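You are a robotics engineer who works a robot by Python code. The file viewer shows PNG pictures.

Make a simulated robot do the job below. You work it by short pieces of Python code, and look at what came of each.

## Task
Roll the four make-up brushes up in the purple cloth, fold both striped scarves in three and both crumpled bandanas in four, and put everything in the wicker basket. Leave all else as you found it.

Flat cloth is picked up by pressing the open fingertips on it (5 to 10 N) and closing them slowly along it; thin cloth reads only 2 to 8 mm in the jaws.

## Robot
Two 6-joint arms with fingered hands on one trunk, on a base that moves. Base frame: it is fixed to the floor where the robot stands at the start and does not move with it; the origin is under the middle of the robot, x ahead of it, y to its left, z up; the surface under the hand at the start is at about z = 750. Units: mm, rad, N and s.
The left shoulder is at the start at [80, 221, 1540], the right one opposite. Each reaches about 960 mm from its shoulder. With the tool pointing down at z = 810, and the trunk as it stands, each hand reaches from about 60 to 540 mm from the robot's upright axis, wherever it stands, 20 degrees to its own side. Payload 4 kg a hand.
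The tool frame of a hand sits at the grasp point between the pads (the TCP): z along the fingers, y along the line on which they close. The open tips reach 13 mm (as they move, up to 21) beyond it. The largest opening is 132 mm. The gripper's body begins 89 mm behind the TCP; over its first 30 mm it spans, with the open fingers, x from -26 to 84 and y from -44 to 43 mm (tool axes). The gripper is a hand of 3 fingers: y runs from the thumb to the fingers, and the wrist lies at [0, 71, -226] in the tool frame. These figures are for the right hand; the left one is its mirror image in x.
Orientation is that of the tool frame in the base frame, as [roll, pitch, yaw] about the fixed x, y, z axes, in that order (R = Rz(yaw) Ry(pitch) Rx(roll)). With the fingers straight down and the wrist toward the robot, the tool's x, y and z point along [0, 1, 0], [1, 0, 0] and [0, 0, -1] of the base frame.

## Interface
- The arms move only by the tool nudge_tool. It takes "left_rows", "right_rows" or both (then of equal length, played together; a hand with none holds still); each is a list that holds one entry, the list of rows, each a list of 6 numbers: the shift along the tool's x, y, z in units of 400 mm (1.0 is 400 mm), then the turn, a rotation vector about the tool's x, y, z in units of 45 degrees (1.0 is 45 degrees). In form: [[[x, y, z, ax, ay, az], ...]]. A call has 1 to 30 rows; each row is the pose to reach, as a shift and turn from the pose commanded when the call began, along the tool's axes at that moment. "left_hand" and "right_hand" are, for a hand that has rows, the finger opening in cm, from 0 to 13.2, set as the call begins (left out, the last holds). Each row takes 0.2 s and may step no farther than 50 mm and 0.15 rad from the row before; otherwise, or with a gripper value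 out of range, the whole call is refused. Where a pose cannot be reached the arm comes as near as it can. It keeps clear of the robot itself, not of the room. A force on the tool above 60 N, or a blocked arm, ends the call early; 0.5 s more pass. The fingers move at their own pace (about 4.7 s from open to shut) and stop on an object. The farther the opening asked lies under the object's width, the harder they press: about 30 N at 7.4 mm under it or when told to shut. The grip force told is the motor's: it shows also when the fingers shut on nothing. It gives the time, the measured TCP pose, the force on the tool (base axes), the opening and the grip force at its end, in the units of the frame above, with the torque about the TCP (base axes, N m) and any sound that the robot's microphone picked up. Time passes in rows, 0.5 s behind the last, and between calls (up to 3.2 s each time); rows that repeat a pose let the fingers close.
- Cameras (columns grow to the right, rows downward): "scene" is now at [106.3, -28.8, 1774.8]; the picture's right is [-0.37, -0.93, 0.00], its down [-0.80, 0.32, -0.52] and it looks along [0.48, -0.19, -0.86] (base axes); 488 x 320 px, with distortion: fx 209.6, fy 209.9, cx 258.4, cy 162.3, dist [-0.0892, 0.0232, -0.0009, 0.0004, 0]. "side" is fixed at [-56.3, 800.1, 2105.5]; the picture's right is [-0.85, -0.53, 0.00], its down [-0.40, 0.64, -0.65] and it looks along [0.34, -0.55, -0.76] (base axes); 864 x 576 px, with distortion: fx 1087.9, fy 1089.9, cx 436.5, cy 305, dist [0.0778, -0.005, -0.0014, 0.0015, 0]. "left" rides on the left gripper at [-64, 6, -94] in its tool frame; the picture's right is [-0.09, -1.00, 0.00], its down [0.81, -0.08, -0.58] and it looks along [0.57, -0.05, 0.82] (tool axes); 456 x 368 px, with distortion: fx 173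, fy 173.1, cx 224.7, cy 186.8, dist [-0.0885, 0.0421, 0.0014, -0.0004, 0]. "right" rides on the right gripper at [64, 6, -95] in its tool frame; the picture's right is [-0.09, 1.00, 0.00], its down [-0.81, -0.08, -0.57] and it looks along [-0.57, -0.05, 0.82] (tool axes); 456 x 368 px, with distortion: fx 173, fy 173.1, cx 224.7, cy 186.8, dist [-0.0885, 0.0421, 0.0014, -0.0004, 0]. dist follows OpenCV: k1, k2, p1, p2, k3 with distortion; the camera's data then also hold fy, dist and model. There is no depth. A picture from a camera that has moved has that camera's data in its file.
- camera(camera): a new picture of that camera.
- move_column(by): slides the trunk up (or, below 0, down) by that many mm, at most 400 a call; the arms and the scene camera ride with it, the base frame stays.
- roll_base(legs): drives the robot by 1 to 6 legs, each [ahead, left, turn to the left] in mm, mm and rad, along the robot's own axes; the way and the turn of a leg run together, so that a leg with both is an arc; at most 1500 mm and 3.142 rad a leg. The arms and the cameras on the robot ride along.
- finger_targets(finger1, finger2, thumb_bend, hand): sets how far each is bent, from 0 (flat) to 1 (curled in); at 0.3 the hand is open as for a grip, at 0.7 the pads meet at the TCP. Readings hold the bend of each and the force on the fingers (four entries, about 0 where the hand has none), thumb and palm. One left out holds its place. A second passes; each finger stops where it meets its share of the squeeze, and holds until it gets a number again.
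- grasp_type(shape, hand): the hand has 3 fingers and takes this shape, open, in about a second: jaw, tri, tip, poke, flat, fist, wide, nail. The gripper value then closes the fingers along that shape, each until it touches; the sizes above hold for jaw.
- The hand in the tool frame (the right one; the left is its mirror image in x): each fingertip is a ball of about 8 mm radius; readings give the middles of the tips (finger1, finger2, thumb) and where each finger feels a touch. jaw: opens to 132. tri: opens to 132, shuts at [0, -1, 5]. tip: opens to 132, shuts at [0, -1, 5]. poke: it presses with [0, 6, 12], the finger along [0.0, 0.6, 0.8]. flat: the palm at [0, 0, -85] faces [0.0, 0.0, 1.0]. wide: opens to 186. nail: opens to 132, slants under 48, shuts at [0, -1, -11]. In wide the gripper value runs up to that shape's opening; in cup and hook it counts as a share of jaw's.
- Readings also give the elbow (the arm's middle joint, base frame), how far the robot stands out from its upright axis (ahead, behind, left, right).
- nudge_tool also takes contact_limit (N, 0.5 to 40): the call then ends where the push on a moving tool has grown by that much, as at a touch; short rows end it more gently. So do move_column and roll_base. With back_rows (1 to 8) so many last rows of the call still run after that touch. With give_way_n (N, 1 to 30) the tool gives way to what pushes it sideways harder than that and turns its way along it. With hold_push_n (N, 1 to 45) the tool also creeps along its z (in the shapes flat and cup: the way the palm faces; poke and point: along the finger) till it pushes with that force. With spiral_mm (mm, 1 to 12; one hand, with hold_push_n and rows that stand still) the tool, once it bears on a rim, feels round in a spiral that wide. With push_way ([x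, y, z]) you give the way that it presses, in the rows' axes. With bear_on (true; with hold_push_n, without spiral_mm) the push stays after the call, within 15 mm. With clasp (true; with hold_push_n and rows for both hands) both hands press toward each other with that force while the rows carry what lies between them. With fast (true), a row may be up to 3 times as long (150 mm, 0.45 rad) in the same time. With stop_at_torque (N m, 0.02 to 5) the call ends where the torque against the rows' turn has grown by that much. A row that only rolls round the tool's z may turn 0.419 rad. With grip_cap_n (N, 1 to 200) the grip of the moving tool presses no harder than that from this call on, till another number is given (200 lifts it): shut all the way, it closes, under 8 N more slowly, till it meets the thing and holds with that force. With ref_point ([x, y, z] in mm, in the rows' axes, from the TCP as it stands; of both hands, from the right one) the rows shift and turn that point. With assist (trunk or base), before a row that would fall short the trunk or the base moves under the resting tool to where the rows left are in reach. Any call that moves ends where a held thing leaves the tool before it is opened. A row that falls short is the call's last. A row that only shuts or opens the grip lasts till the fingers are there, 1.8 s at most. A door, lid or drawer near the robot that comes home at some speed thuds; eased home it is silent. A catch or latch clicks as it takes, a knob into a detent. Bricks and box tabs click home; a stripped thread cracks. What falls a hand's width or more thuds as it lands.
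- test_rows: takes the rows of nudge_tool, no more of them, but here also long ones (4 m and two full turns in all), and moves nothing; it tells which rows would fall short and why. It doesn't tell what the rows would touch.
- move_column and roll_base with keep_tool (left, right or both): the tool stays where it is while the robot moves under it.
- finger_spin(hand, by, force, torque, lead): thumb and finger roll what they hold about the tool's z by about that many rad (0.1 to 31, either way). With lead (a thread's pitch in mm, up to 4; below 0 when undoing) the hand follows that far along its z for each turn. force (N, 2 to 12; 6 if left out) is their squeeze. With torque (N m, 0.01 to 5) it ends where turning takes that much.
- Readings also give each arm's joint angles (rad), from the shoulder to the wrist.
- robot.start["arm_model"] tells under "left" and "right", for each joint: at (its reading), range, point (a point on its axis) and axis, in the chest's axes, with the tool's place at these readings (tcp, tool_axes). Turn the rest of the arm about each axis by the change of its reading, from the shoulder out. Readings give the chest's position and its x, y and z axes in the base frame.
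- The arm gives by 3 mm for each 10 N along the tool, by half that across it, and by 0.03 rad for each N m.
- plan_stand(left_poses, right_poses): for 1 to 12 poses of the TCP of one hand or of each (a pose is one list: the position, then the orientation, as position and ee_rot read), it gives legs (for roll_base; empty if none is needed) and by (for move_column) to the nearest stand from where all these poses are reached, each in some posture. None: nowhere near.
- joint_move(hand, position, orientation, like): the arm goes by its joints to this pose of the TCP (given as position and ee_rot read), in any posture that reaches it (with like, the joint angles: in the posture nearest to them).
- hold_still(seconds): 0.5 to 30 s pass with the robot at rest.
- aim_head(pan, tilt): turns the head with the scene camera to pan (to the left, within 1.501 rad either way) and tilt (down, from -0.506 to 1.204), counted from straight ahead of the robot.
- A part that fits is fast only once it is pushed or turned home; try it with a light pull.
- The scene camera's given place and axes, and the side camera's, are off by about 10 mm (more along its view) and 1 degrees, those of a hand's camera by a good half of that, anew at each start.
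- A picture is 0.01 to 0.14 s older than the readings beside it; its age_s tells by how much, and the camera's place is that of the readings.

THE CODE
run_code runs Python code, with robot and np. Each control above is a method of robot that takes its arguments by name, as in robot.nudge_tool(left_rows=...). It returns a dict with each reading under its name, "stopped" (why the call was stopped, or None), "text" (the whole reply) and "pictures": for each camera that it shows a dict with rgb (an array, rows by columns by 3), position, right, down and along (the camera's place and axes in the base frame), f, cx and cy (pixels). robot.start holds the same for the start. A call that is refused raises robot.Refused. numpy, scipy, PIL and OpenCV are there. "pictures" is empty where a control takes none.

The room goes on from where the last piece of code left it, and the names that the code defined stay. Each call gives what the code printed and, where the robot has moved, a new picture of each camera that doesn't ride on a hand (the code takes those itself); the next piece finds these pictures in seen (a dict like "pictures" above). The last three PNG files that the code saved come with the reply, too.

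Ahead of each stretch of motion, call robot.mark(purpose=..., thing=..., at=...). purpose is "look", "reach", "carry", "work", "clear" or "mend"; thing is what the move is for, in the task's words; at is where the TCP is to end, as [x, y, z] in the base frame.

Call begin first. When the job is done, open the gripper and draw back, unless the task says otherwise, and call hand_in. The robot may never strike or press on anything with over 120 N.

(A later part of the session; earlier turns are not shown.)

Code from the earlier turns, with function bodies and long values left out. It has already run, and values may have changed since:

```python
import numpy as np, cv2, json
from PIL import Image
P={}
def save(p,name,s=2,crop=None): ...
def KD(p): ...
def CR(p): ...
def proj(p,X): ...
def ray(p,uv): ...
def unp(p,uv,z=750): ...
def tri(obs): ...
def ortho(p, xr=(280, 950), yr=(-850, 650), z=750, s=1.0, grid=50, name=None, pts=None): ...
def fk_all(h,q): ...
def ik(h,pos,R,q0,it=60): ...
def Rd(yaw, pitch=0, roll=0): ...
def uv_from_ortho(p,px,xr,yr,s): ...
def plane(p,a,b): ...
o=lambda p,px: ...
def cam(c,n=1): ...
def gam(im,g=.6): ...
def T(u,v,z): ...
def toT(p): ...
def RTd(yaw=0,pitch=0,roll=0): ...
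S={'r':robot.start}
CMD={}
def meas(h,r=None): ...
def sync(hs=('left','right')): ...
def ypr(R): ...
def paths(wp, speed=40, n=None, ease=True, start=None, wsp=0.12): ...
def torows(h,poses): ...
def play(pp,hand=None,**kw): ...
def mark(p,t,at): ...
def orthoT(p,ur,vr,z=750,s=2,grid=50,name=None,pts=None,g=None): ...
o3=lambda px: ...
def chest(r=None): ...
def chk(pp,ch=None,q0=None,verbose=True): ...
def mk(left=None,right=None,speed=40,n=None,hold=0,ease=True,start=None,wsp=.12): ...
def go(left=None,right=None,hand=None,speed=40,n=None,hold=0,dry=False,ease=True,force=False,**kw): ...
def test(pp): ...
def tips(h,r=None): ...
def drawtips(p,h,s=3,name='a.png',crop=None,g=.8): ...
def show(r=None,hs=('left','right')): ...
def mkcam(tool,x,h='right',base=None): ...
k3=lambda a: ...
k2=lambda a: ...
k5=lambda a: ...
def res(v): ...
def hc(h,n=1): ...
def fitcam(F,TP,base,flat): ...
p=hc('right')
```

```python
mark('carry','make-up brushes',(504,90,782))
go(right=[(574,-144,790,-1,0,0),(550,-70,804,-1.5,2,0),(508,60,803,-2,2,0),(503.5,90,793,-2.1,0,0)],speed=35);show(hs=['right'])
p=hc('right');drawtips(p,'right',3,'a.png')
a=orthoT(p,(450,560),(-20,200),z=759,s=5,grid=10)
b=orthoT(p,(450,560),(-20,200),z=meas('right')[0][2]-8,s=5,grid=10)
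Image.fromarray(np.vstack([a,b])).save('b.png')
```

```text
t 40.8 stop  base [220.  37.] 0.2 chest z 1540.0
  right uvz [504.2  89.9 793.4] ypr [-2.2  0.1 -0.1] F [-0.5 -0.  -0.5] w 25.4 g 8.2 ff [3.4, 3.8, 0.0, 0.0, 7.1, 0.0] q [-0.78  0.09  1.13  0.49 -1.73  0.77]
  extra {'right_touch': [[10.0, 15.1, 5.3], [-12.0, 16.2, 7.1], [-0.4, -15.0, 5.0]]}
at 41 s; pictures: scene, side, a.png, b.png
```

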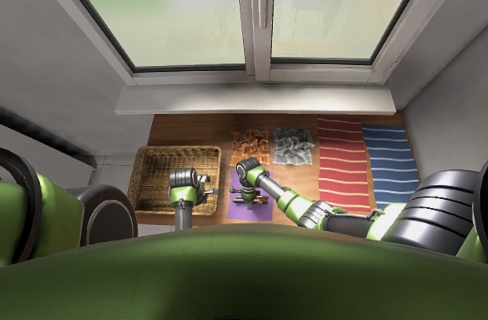

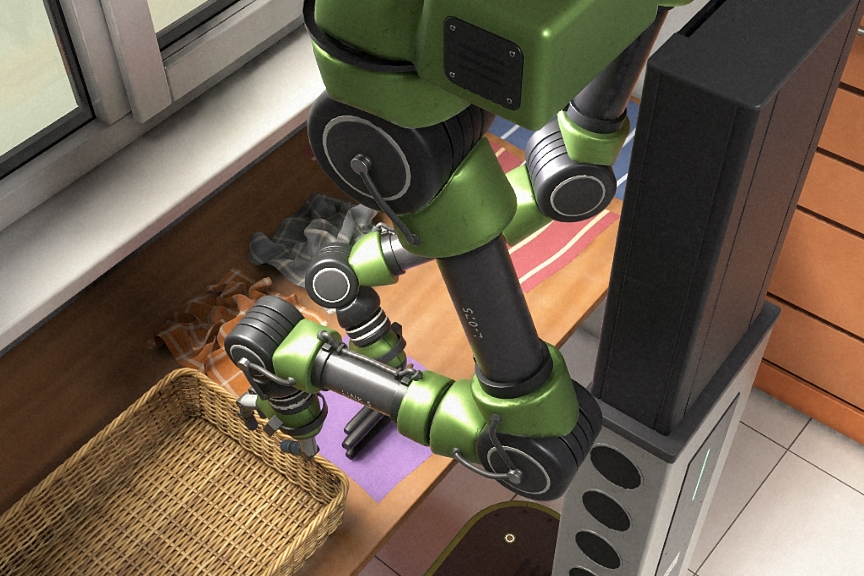

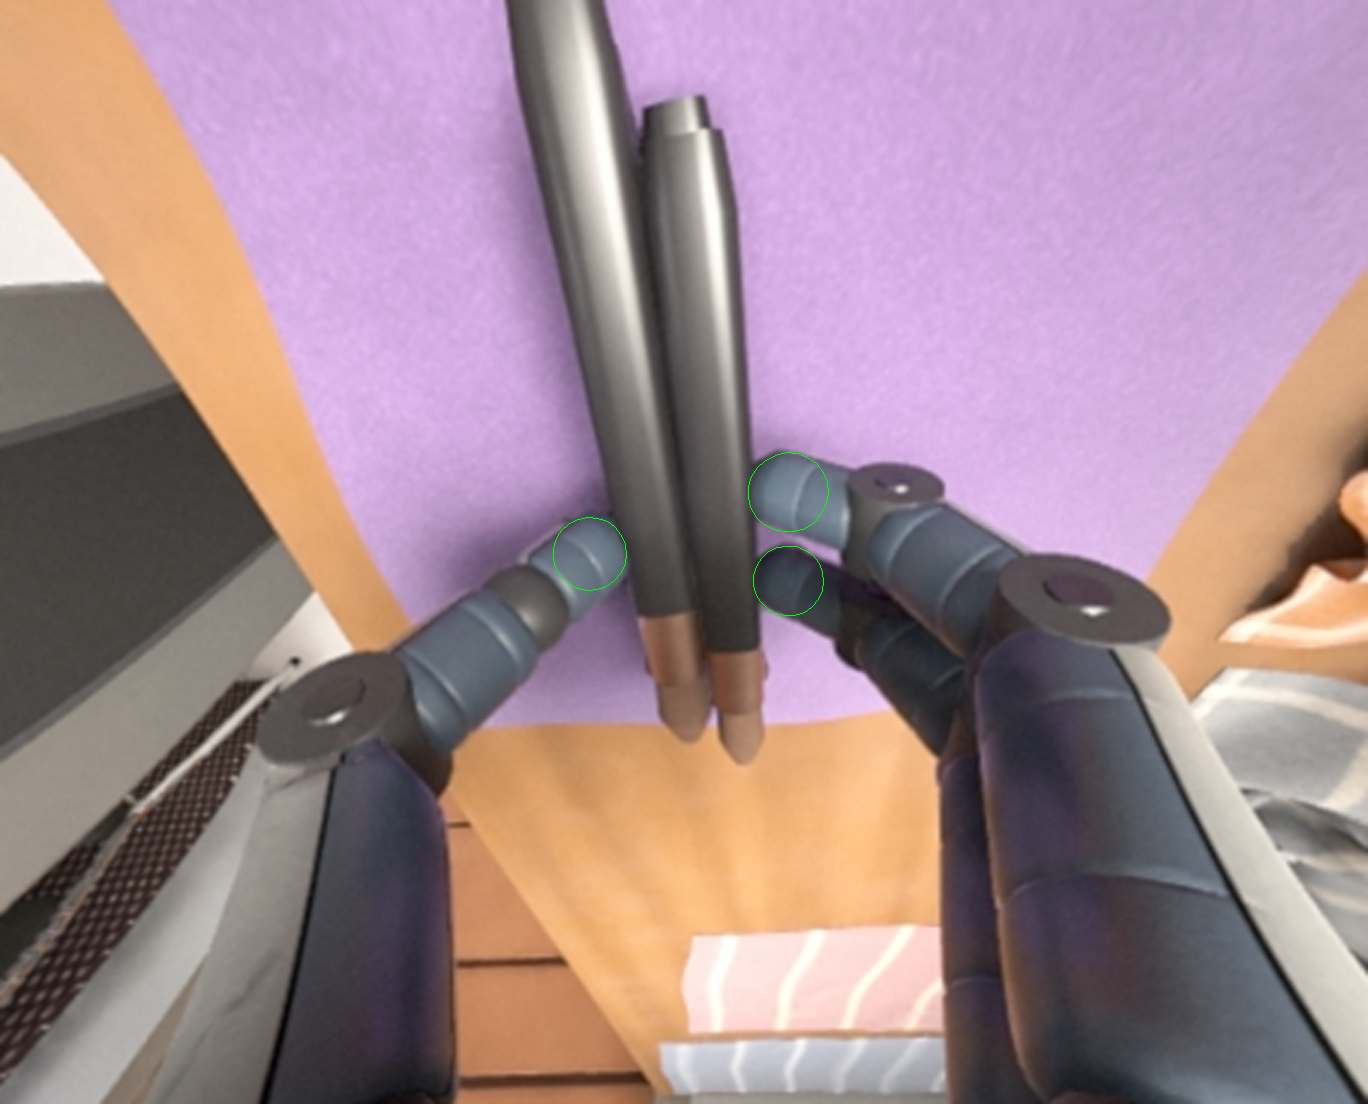

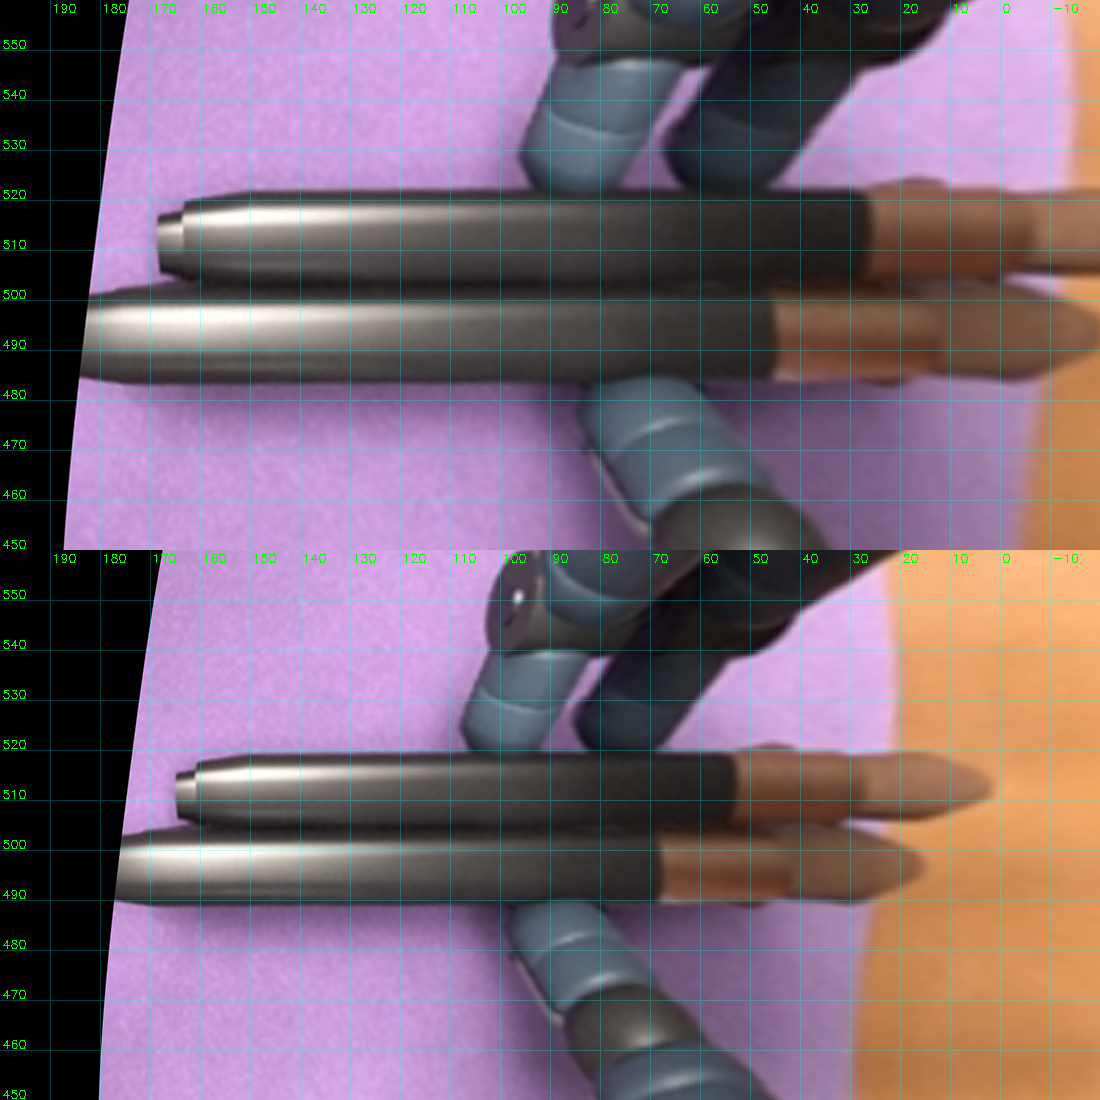

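```python
go(right=[(503.3,90,782.3,-2.1,0,0)],speed=7);show(hs=['right'])
mark('clear','make-up brushes',(500,85,810))
go(right=[(503.3,90,782.6,-2.1,0,0)],n=3,hand={'right':40});show(hs=['right'])
p=hc('right');drawtips(p,'right',3,'a.png')
pp=go(right=[(503,88,806,-2,2,0),(465,35,808,0,4,0),(425,7,795,0,0,0),(424,7,782,0,0,0)],left=[(520,272,900,0,24,-2),(470,225,880,0,17,0),(436,192,830,0,6,0),(433,190,782,0,0,0)],dry=True);r=test(pp)
```

```text
t 41.9 stop  base [220.  37.] 0.2 chest z 1539.9
  right uvz [504.   90.1 782.3] ypr [-2.2  0.1  0.1] F [-0.4 -0.1  0. ] w 25.4 g 8.0 ff [3.3, 3.7, 0.0, 0.0, 7.0, 0.0] q [-0.77  0.11  1.08  0.49 -1.69  0.75]
  extra {'right_touch': [[11.7, 15.8, 6.0], [-12.8, 16.1, 6.2], [-0.2, -15.3, 5.3]]}
t 43.4 stop  base [220.  37.] 0.2 chest z 1540.0
  right uvz [504.1  90.1 782.5] ypr [-2.2  0.1  0.1] F [-0.3 -0.   0.5] w 38.2 g 0.1 ff [0.0, 0.0, 0.1, 0.0, 0.0, 0.0] q [-0.77  0.11  1.08  0.49 -1.69  0.75]
 chk left 7 rows; bad [] margin(rad,joint,row) (0.13, 5.0, 4.0) maxdq 0.19
 chk right 7 rows; bad [] margin(rad,joint,row) (0.23, 5.0, 3.0) maxdq 0.14
test 7 rows: ['every row is in reach']
at 43 s; pictures: scene, side, a.png
```

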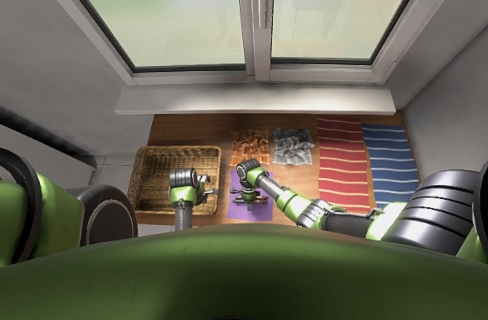

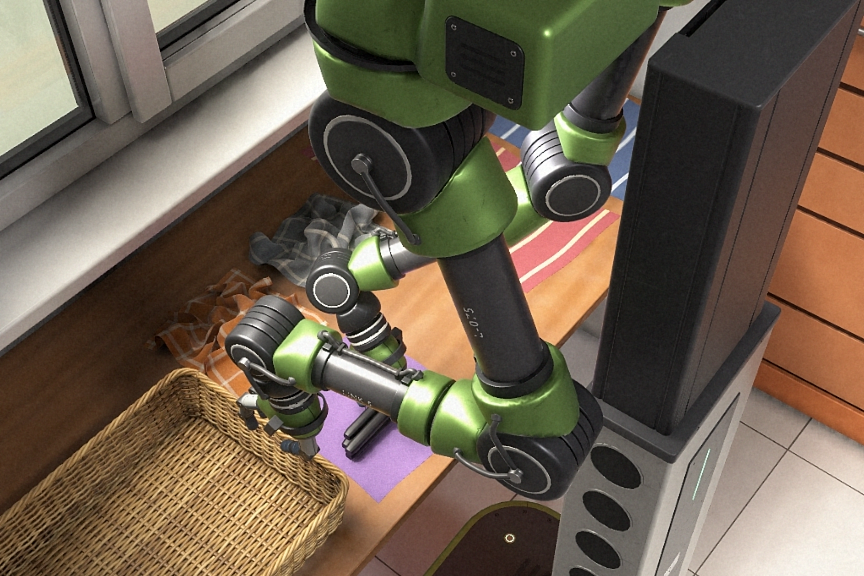

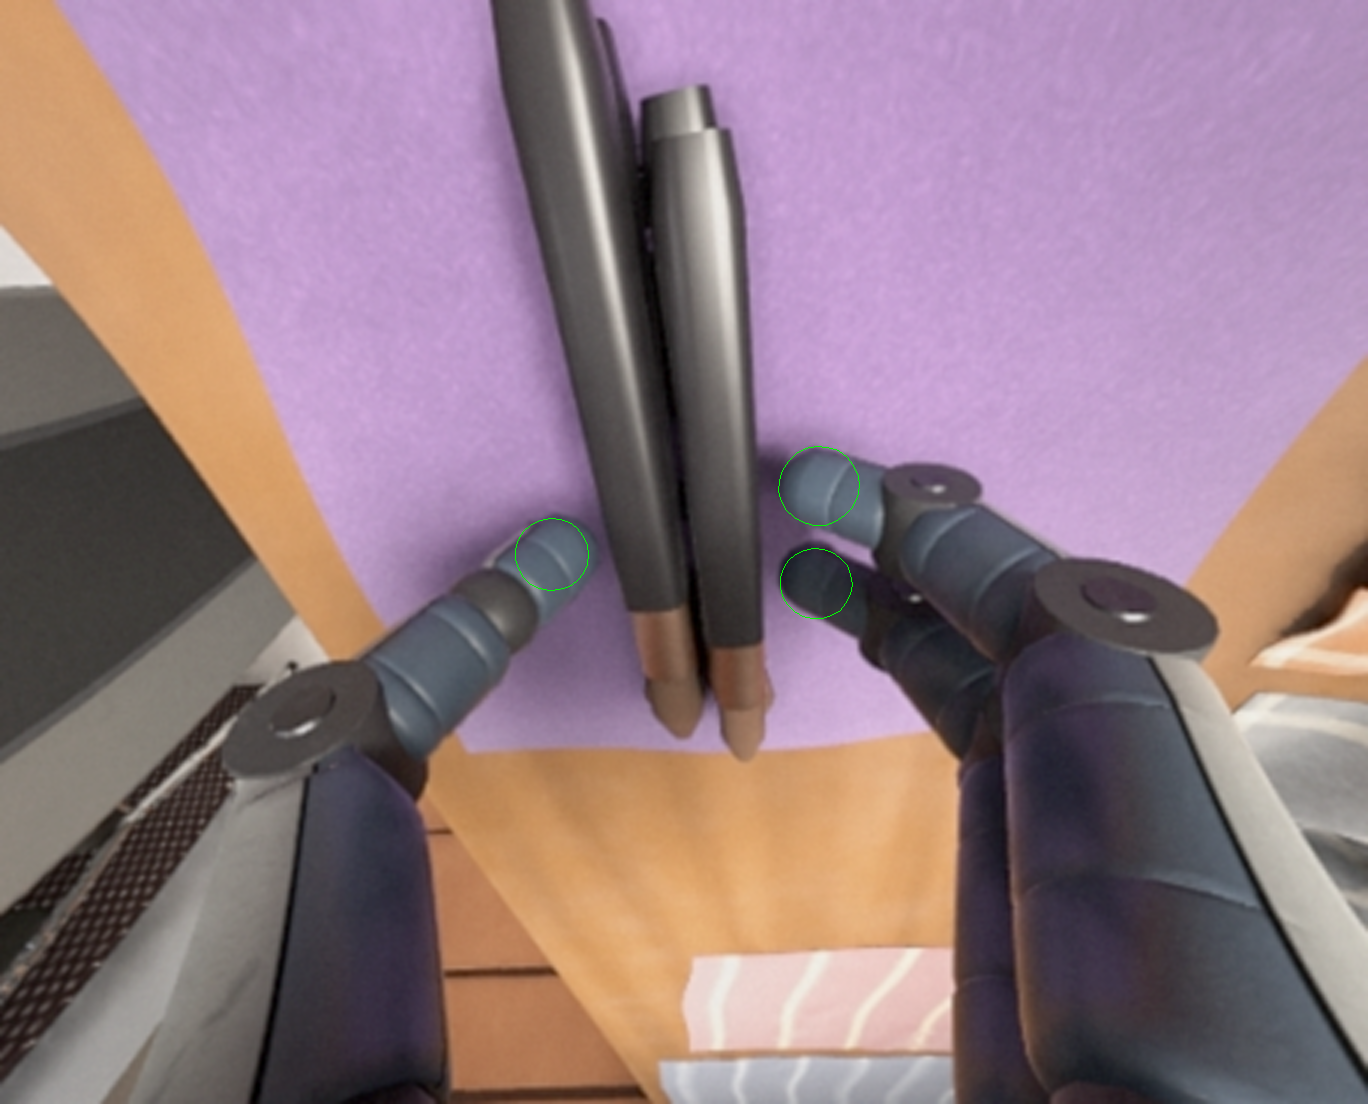

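```python
mark('reach','purple cloth',(424,9,766))
go(right=[(503,88,808,-2,2,0),(465,35,811,0,4,0),(426,9,798,0,0,0),(424,9,782,0,0,0)],left=[(520,272,902,0,24,-2),(470,225,882,0,17,0),(436,192,832,0,6,0),(433,190,782,0,0,0)],speed=30,hand={'left':32,'right':32});show()
def both(ur,vr,z=751.5,s=3,grid=20,name='b.png',raw='a.png',g=.8):
    l=hc('left');r=hc('right')
    Image.fromarray(np.hstack([cv2.resize(gam(q['rgb'],g),None,fx=2,fy=2,interpolation=cv2.INTER_CUBIC) for q in (l,r)])).save(raw)
    if ur is not None:
        vl,vrr=vr if isinstance(vr[0],(tuple,list)) else (vr,vr)
        Image.fromarray(np.hstack([orthoT(l,ur,vl,z,s,grid,pts=toT(tips('left')),g=g),orthoT(r,ur,vrr,z,s,grid,pts=toT(tips('right')),g=g)])).save(name)
both((360,540),((100,260),(-60,100)),s=5,grid=10)
```

```text
t 45.8 stop  base [220.  37.] 0.2 chest z 1540.0
  left uvz [431.3 189.9 783.3] ypr [ 0.1  0.1 -0.3] F [-0.7 -0.3  0.7] w 31.1 g 0.0 ff [0.0, 0.0, 0.0, 0.1, 0.1, 0.1] q [-0.33 -0.34  1.52  0.22 -1.85  0.31]
  right uvz [424.2   8.9 782.4] ypr [-0.3  0.2 -0.1] F [-0.   0.2 -0.1] w 32.8 g 0.1 ff [0.0, 0.0, 0.1, 0.0, 0.0, 0.1] q [-0.78 -0.19  1.4   0.48 -1.72  0.74]
at 46 s; pictures: scene, side, a.png, b.png
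```

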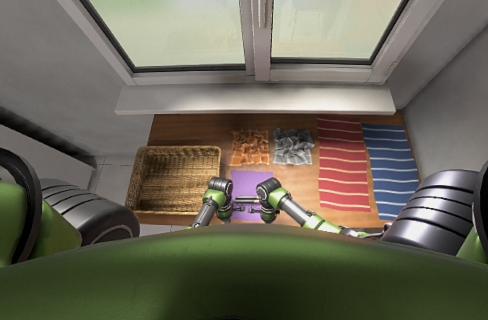

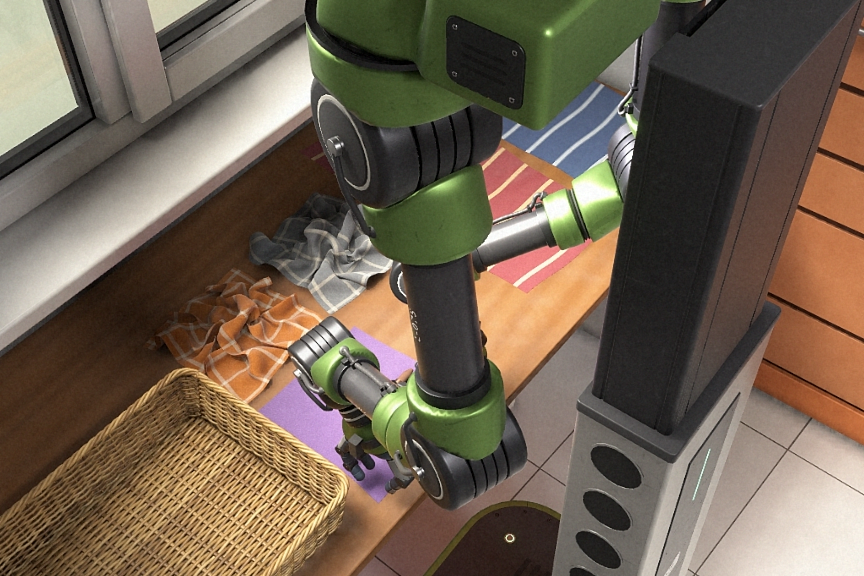

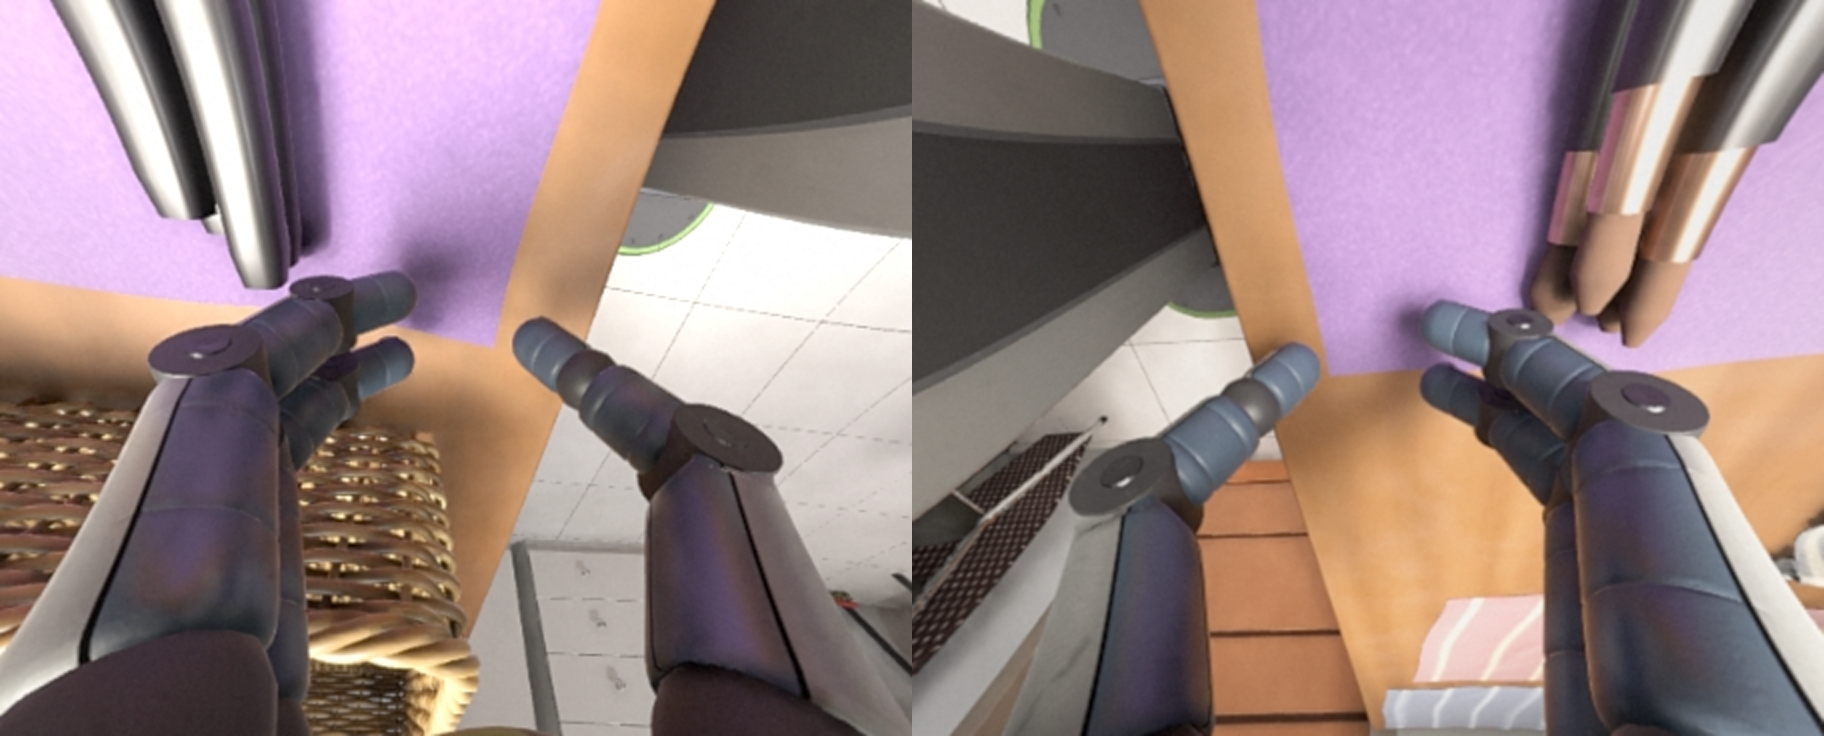

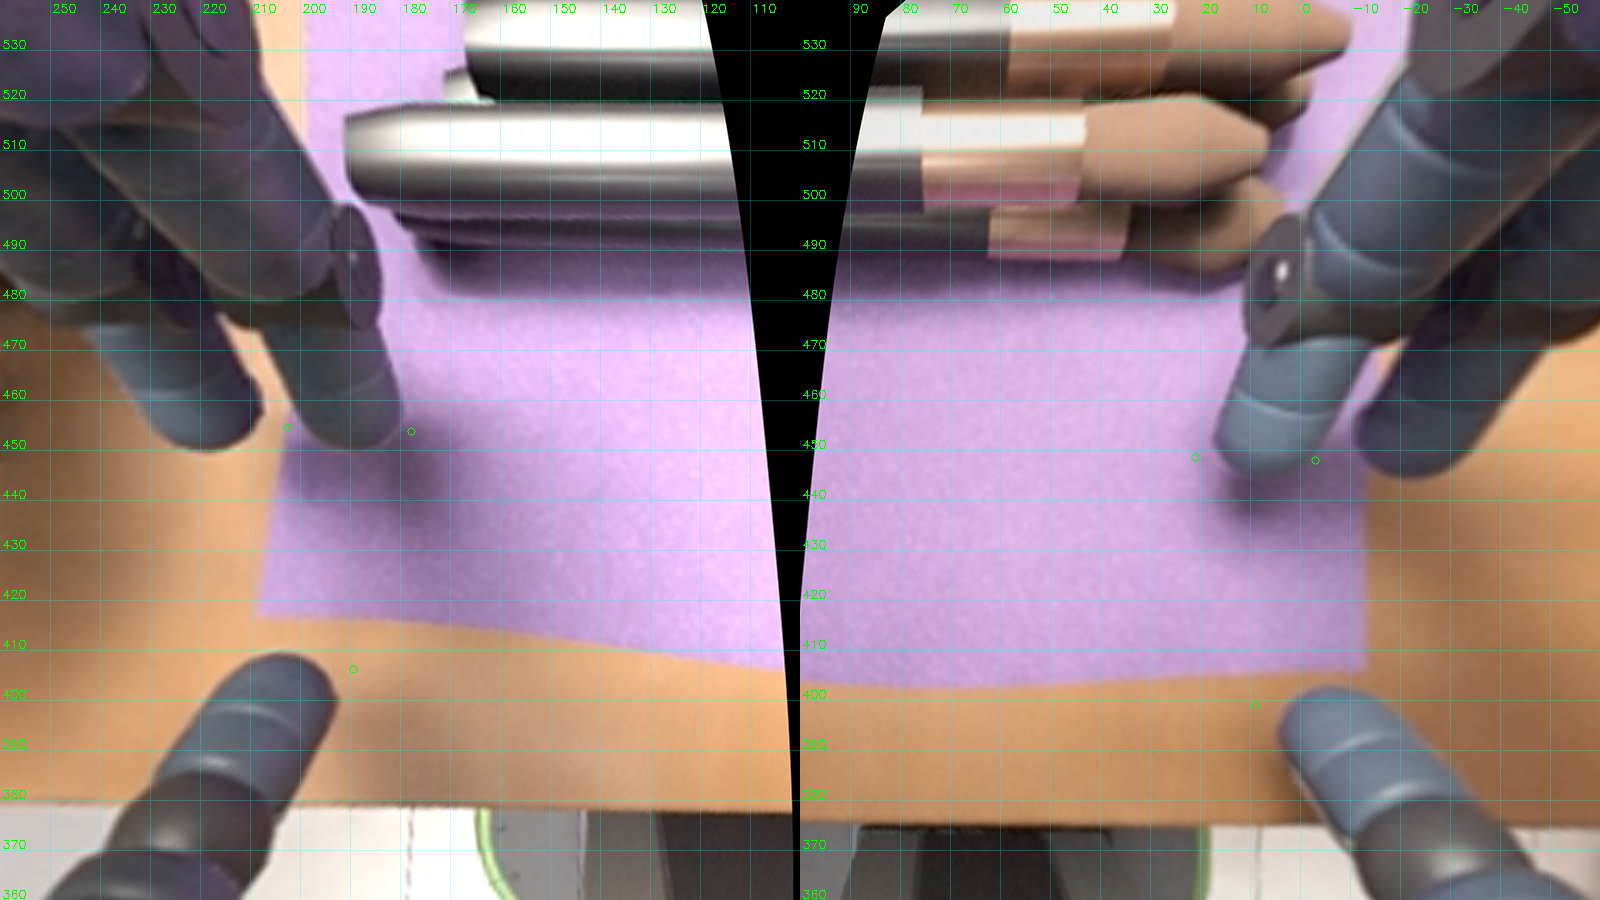

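```python
def stay(hs,n): return {h:[CMD[h]]*n for h in hs}
go(left=[(434.5,186,767.5,0,0,0)],right=[(422,5,767,0,0,0)],speed=8,hand={'left':28,'right':28})
mark('work','purple cloth',(422,5,764))
play(stay(['left','right'],3),hold_push_n=7);show()
play(stay(['left','right'],7),hand={'left':0,'right':0},hold_push_n=7,grip_cap_n=20);show()
both(None,None)
```

```text
t 48.2 stop  base [220.  37.] 0.2 chest z 1540.1
  left uvz [433.6 185.6 764.8] ypr [ 0.1  0.4 -0.3] F [0.6 0.3 8.6] w 28.1 g 0.1 ff [0.1, 0.1, 0.0, 0.0, 2.7, 0.1] q [-0.35 -0.3   1.44  0.22 -1.79  0.31]
  right uvz [422.3   4.9 764.5] ypr [-0.3  0.1 -0. ] F [-0.8  0.4 10. ] w 29.0 g 0.1 ff [0.1, 0.1, 0.0, 0.1, 4.9, 0.0] q [-0.77 -0.18  1.33  0.47 -1.68  0.7 ]
  extra {'left_mean force': [0.33, 0.14, 4.39], 'left_touch': [None, None, [2.0, -24.7, 15.6]], 'right_mean force': [-0.45, -0.12, 5.57], 'right_touch': [None, None, [0.7, -25.0, 13.9]]}
t 51.6 stop  base [220.  37.] 0.2 chest z 1540.0
  left uvz [434.  184.9 765.9] ypr [ 0.1  0.2 -0.4] F [-0.5 -2.9  6.7] w 0.0 g 20.0 ff [0.1, 0.0, 0.1, 0.0, 0.0, 0.0] q [-0.35 -0.3   1.44  0.23 -1.79  0.31]
  right uvz [422.2   5.2 765.2] ypr [-0.2  0.3 -0. ] F [-0.3  1.1  5.8] w 0.0 g 20.0 ff [0.1, 0.0, 0.1, 0.1, 0.0, 0.1] q [-0.77 -0.18  1.34  0.47 -1.68  0.7 ]
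  extra {'left_mean force': [-0.74, -2.81, 6.95], 'right_mean force': [-0.16, 1.05, 5.88]}
at 52 s; pictures: scene, side, a.png
```

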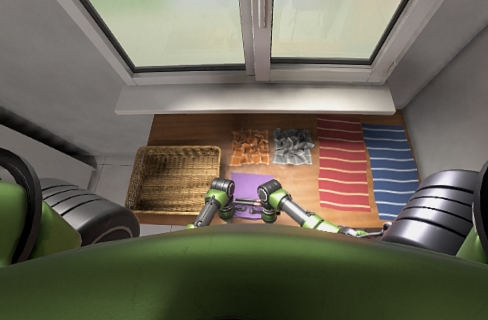

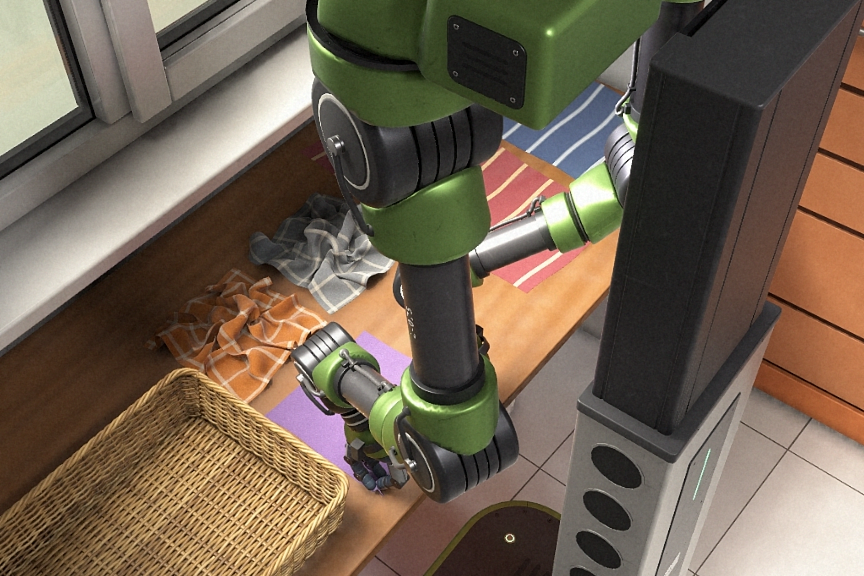

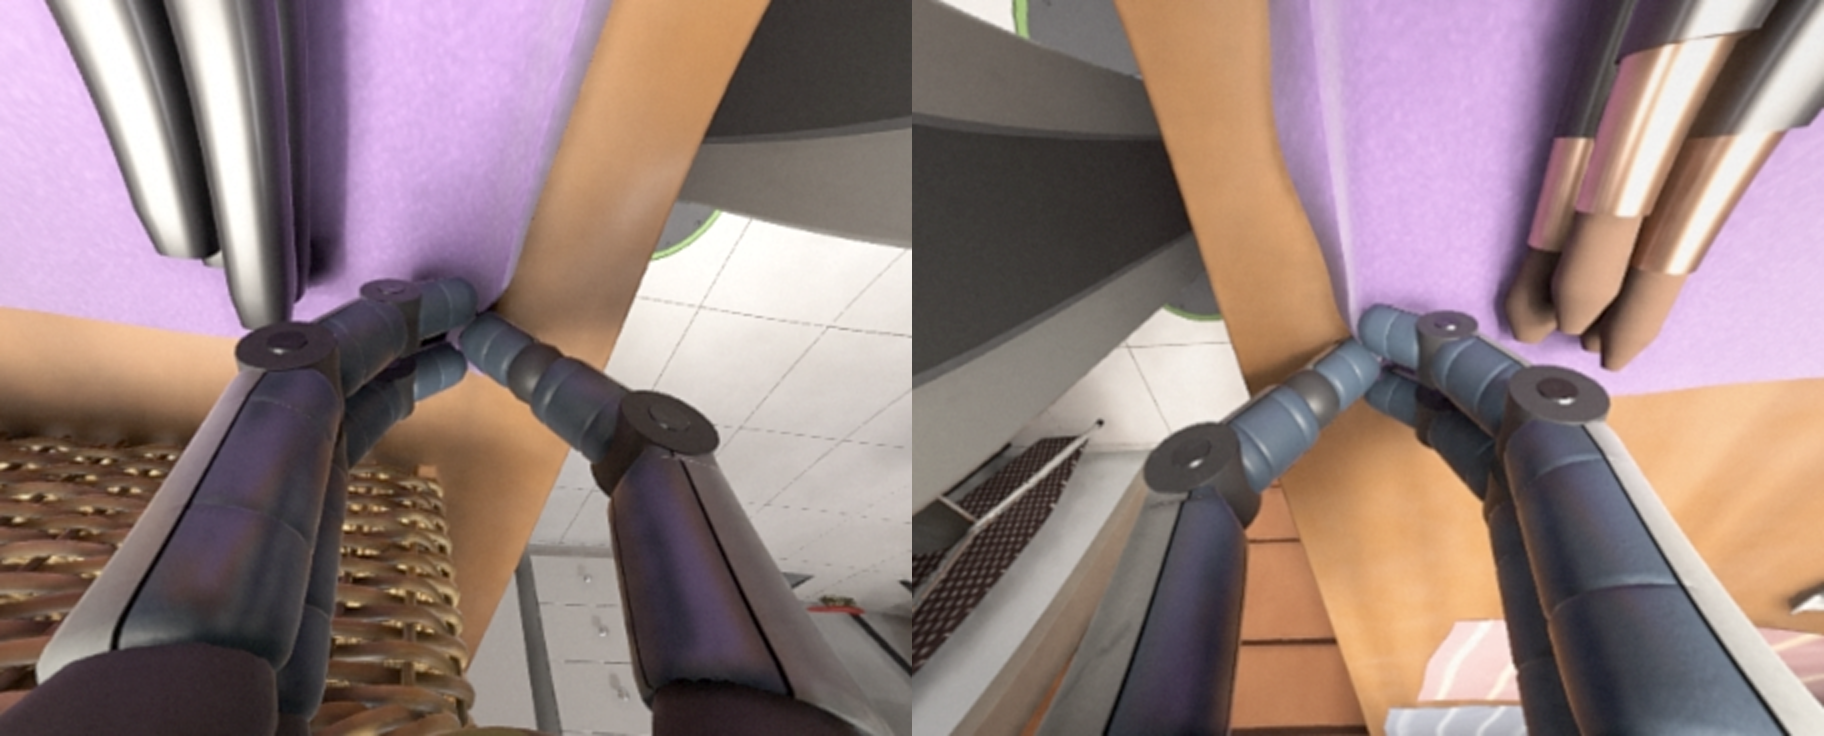

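```python
def zoom(name='a.png',crop=(165,110,295,230),s=7,g=.7):
    Image.fromarray(np.hstack([cv2.resize(gam(P[h]['rgb'],g)[crop[1]:crop[3],crop[0]:crop[2]],None,fx=s,fy=s,interpolation=cv2.INTER_CUBIC) for h in('left','right')])).save(name)
print(S['r']['left_fingertips'],S['r']['right_fingertips'],S['r']['left_bend'])
both((380,540),((90,230),(-40,100)),z=773,s=5,grid=10);zoom()
```

```text
[[-11.6, 4.4, 5.1], [12.2, 5.4, 4.8], [0.0, -8.3, 3.4]] [[12.7, 4.8, 5.9], [-12.6, 4.0, 5.6], [0.3, -6.0, 5.0]] [0.71, 0.71, 0.71]
at 52 s; pictures: b.png, a.png
```

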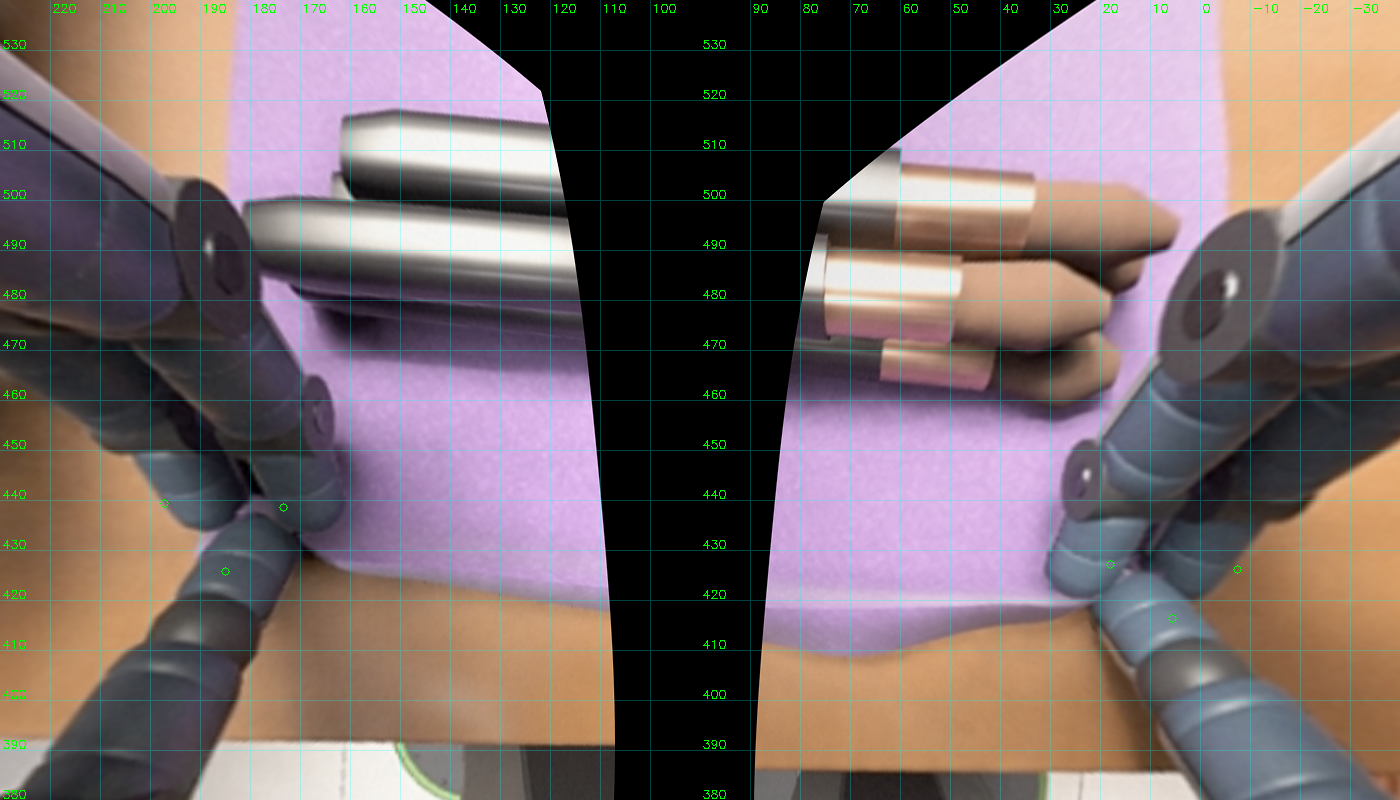

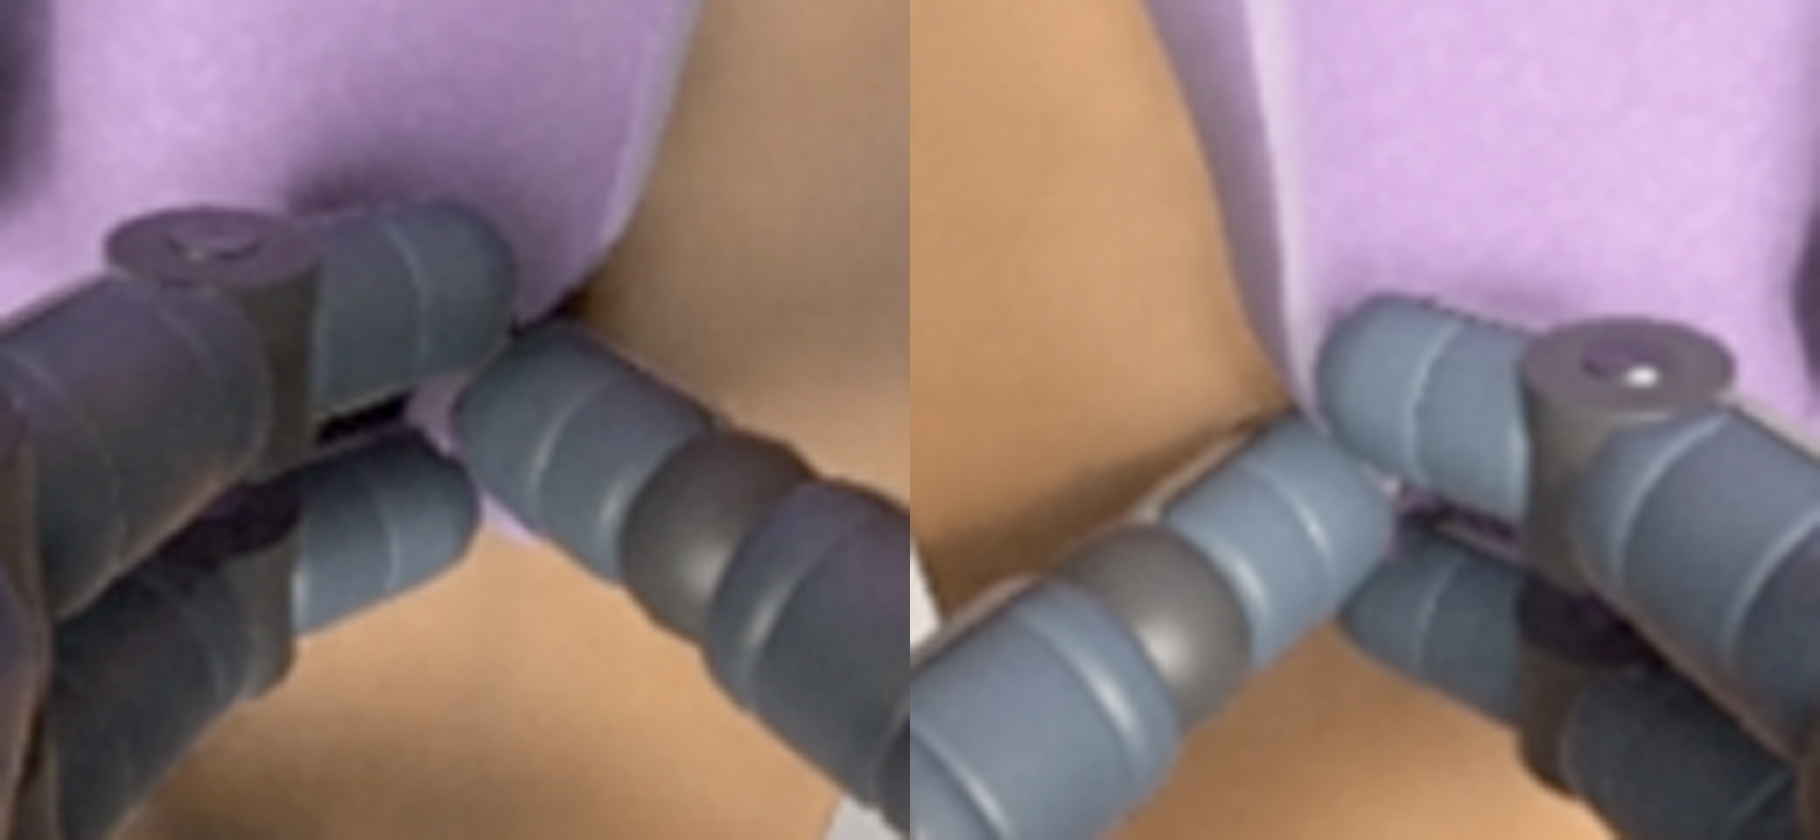

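```python
uL,uR=486.5,468.5   # rear face of the stack at each hand
def arc(du,dz,pitch=0,yaw=-3): return (uL+du,185.5,756+dz,yaw,pitch,0),(uR+du,5,756+dz,yaw,pitch,0)
W=[arc(-46,22,0,0),arc(-32,38,0,-1),arc(-14,48,0,-3)]
mark('work','purple cloth',W[-1][1])
go(left=[w[0] for w in W],right=[w[1] for w in W],speed=12);show()
both(None,None)
```

```text
t 53.4 stop  base [220.  37.] 0.2 chest z 1539.9
  left uvz [471.9 185.8 801.7] ypr [-2.8 -0.3  0.1] F [-0.8 -2.7 -0.5] w 0.0 g 20.1 ff [0.0, 0.0, 0.1, 0.0, 0.1, 0.0] q [-0.31 -0.26  1.52  0.18 -1.94  0.27]
  right uvz [454.5   4.5 801.1] ypr [-2.9 -0.1  0.1] F [-0.8  3.3  0. ] w 0.0 g 20.3 ff [0.1, 0.1, 0.0, 0.1, 0.0, 0.0] q [-0.68 -0.17  1.44  0.46 -1.8   0.72]
at 53 s; pictures: scene, side, a.png
```

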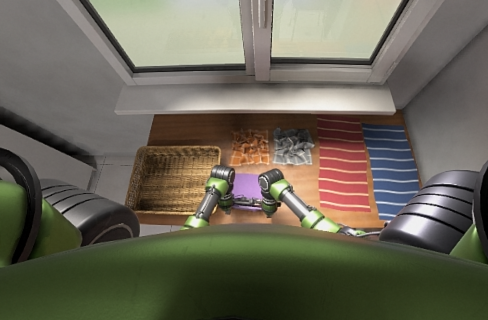

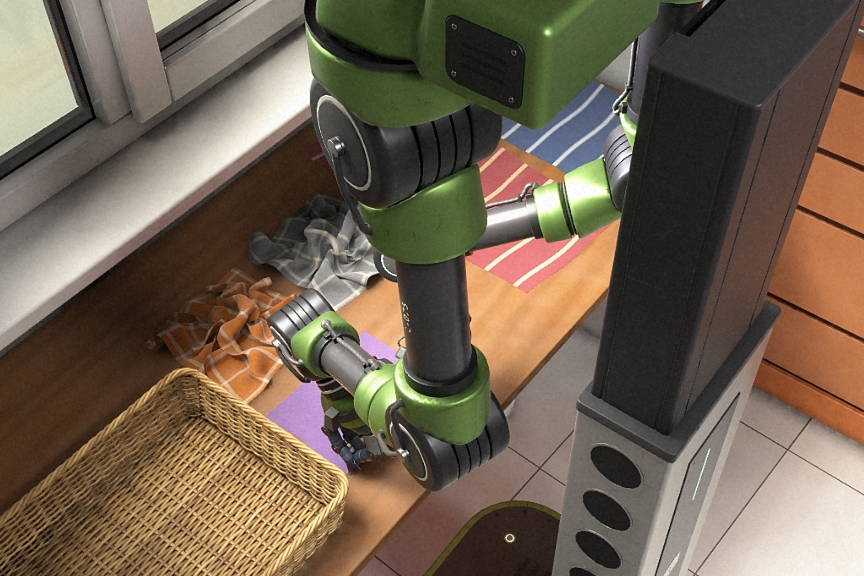

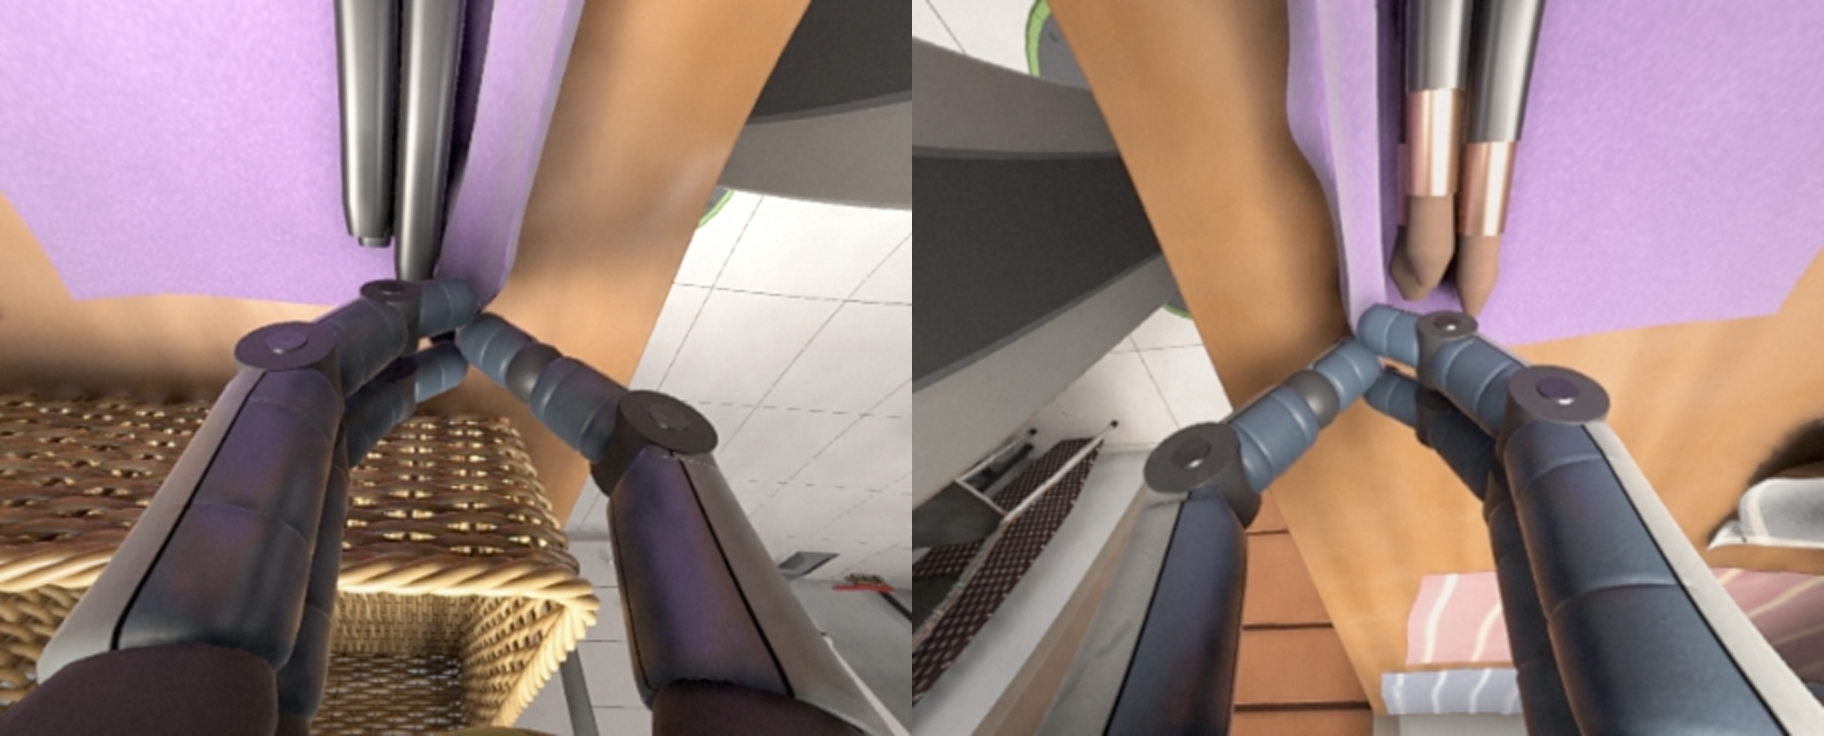

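```python
sync()
def arc(du,dz,pitch=0,yaw=-3): return (uL+du,185,756+dz,yaw,pitch,0),(uR+du,6,756+dz,yaw,pitch,0)
W=[arc(2,47,0,-4),arc(20,43,0,-5)]
go(left=[w[0] for w in W],right=[w[1] for w in W],speed=10);show()
both((430,560),((90,230),(-40,100)),z=782,s=5,grid=10)
```

```text
t 55.0 stop  base [220.  37.] 0.2 chest z 1540.0
  left uvz [506.4 185.1 799.1] ypr [-5.  -0.1  0. ] F [-0.9 -1.3 -0.2] w 0.0 g 19.7 ff [0.0, 0.1, 0.0, 0.0, 0.1, 0.0] q [-0.29 -0.17  1.44  0.13 -1.95  0.2 ]
  right uvz [489.1   6.2 799.3] ypr [-4.9 -0.3 -0.3] F [-1.3  1.  -0.5] w 0.0 g 19.4 ff [0.0, 0.0, 0.1, 0.1, 0.0, 0.0] q [-0.61 -0.09  1.36  0.44 -1.82  0.69]
at 55 s; pictures: scene, side, a.png, b.png
```

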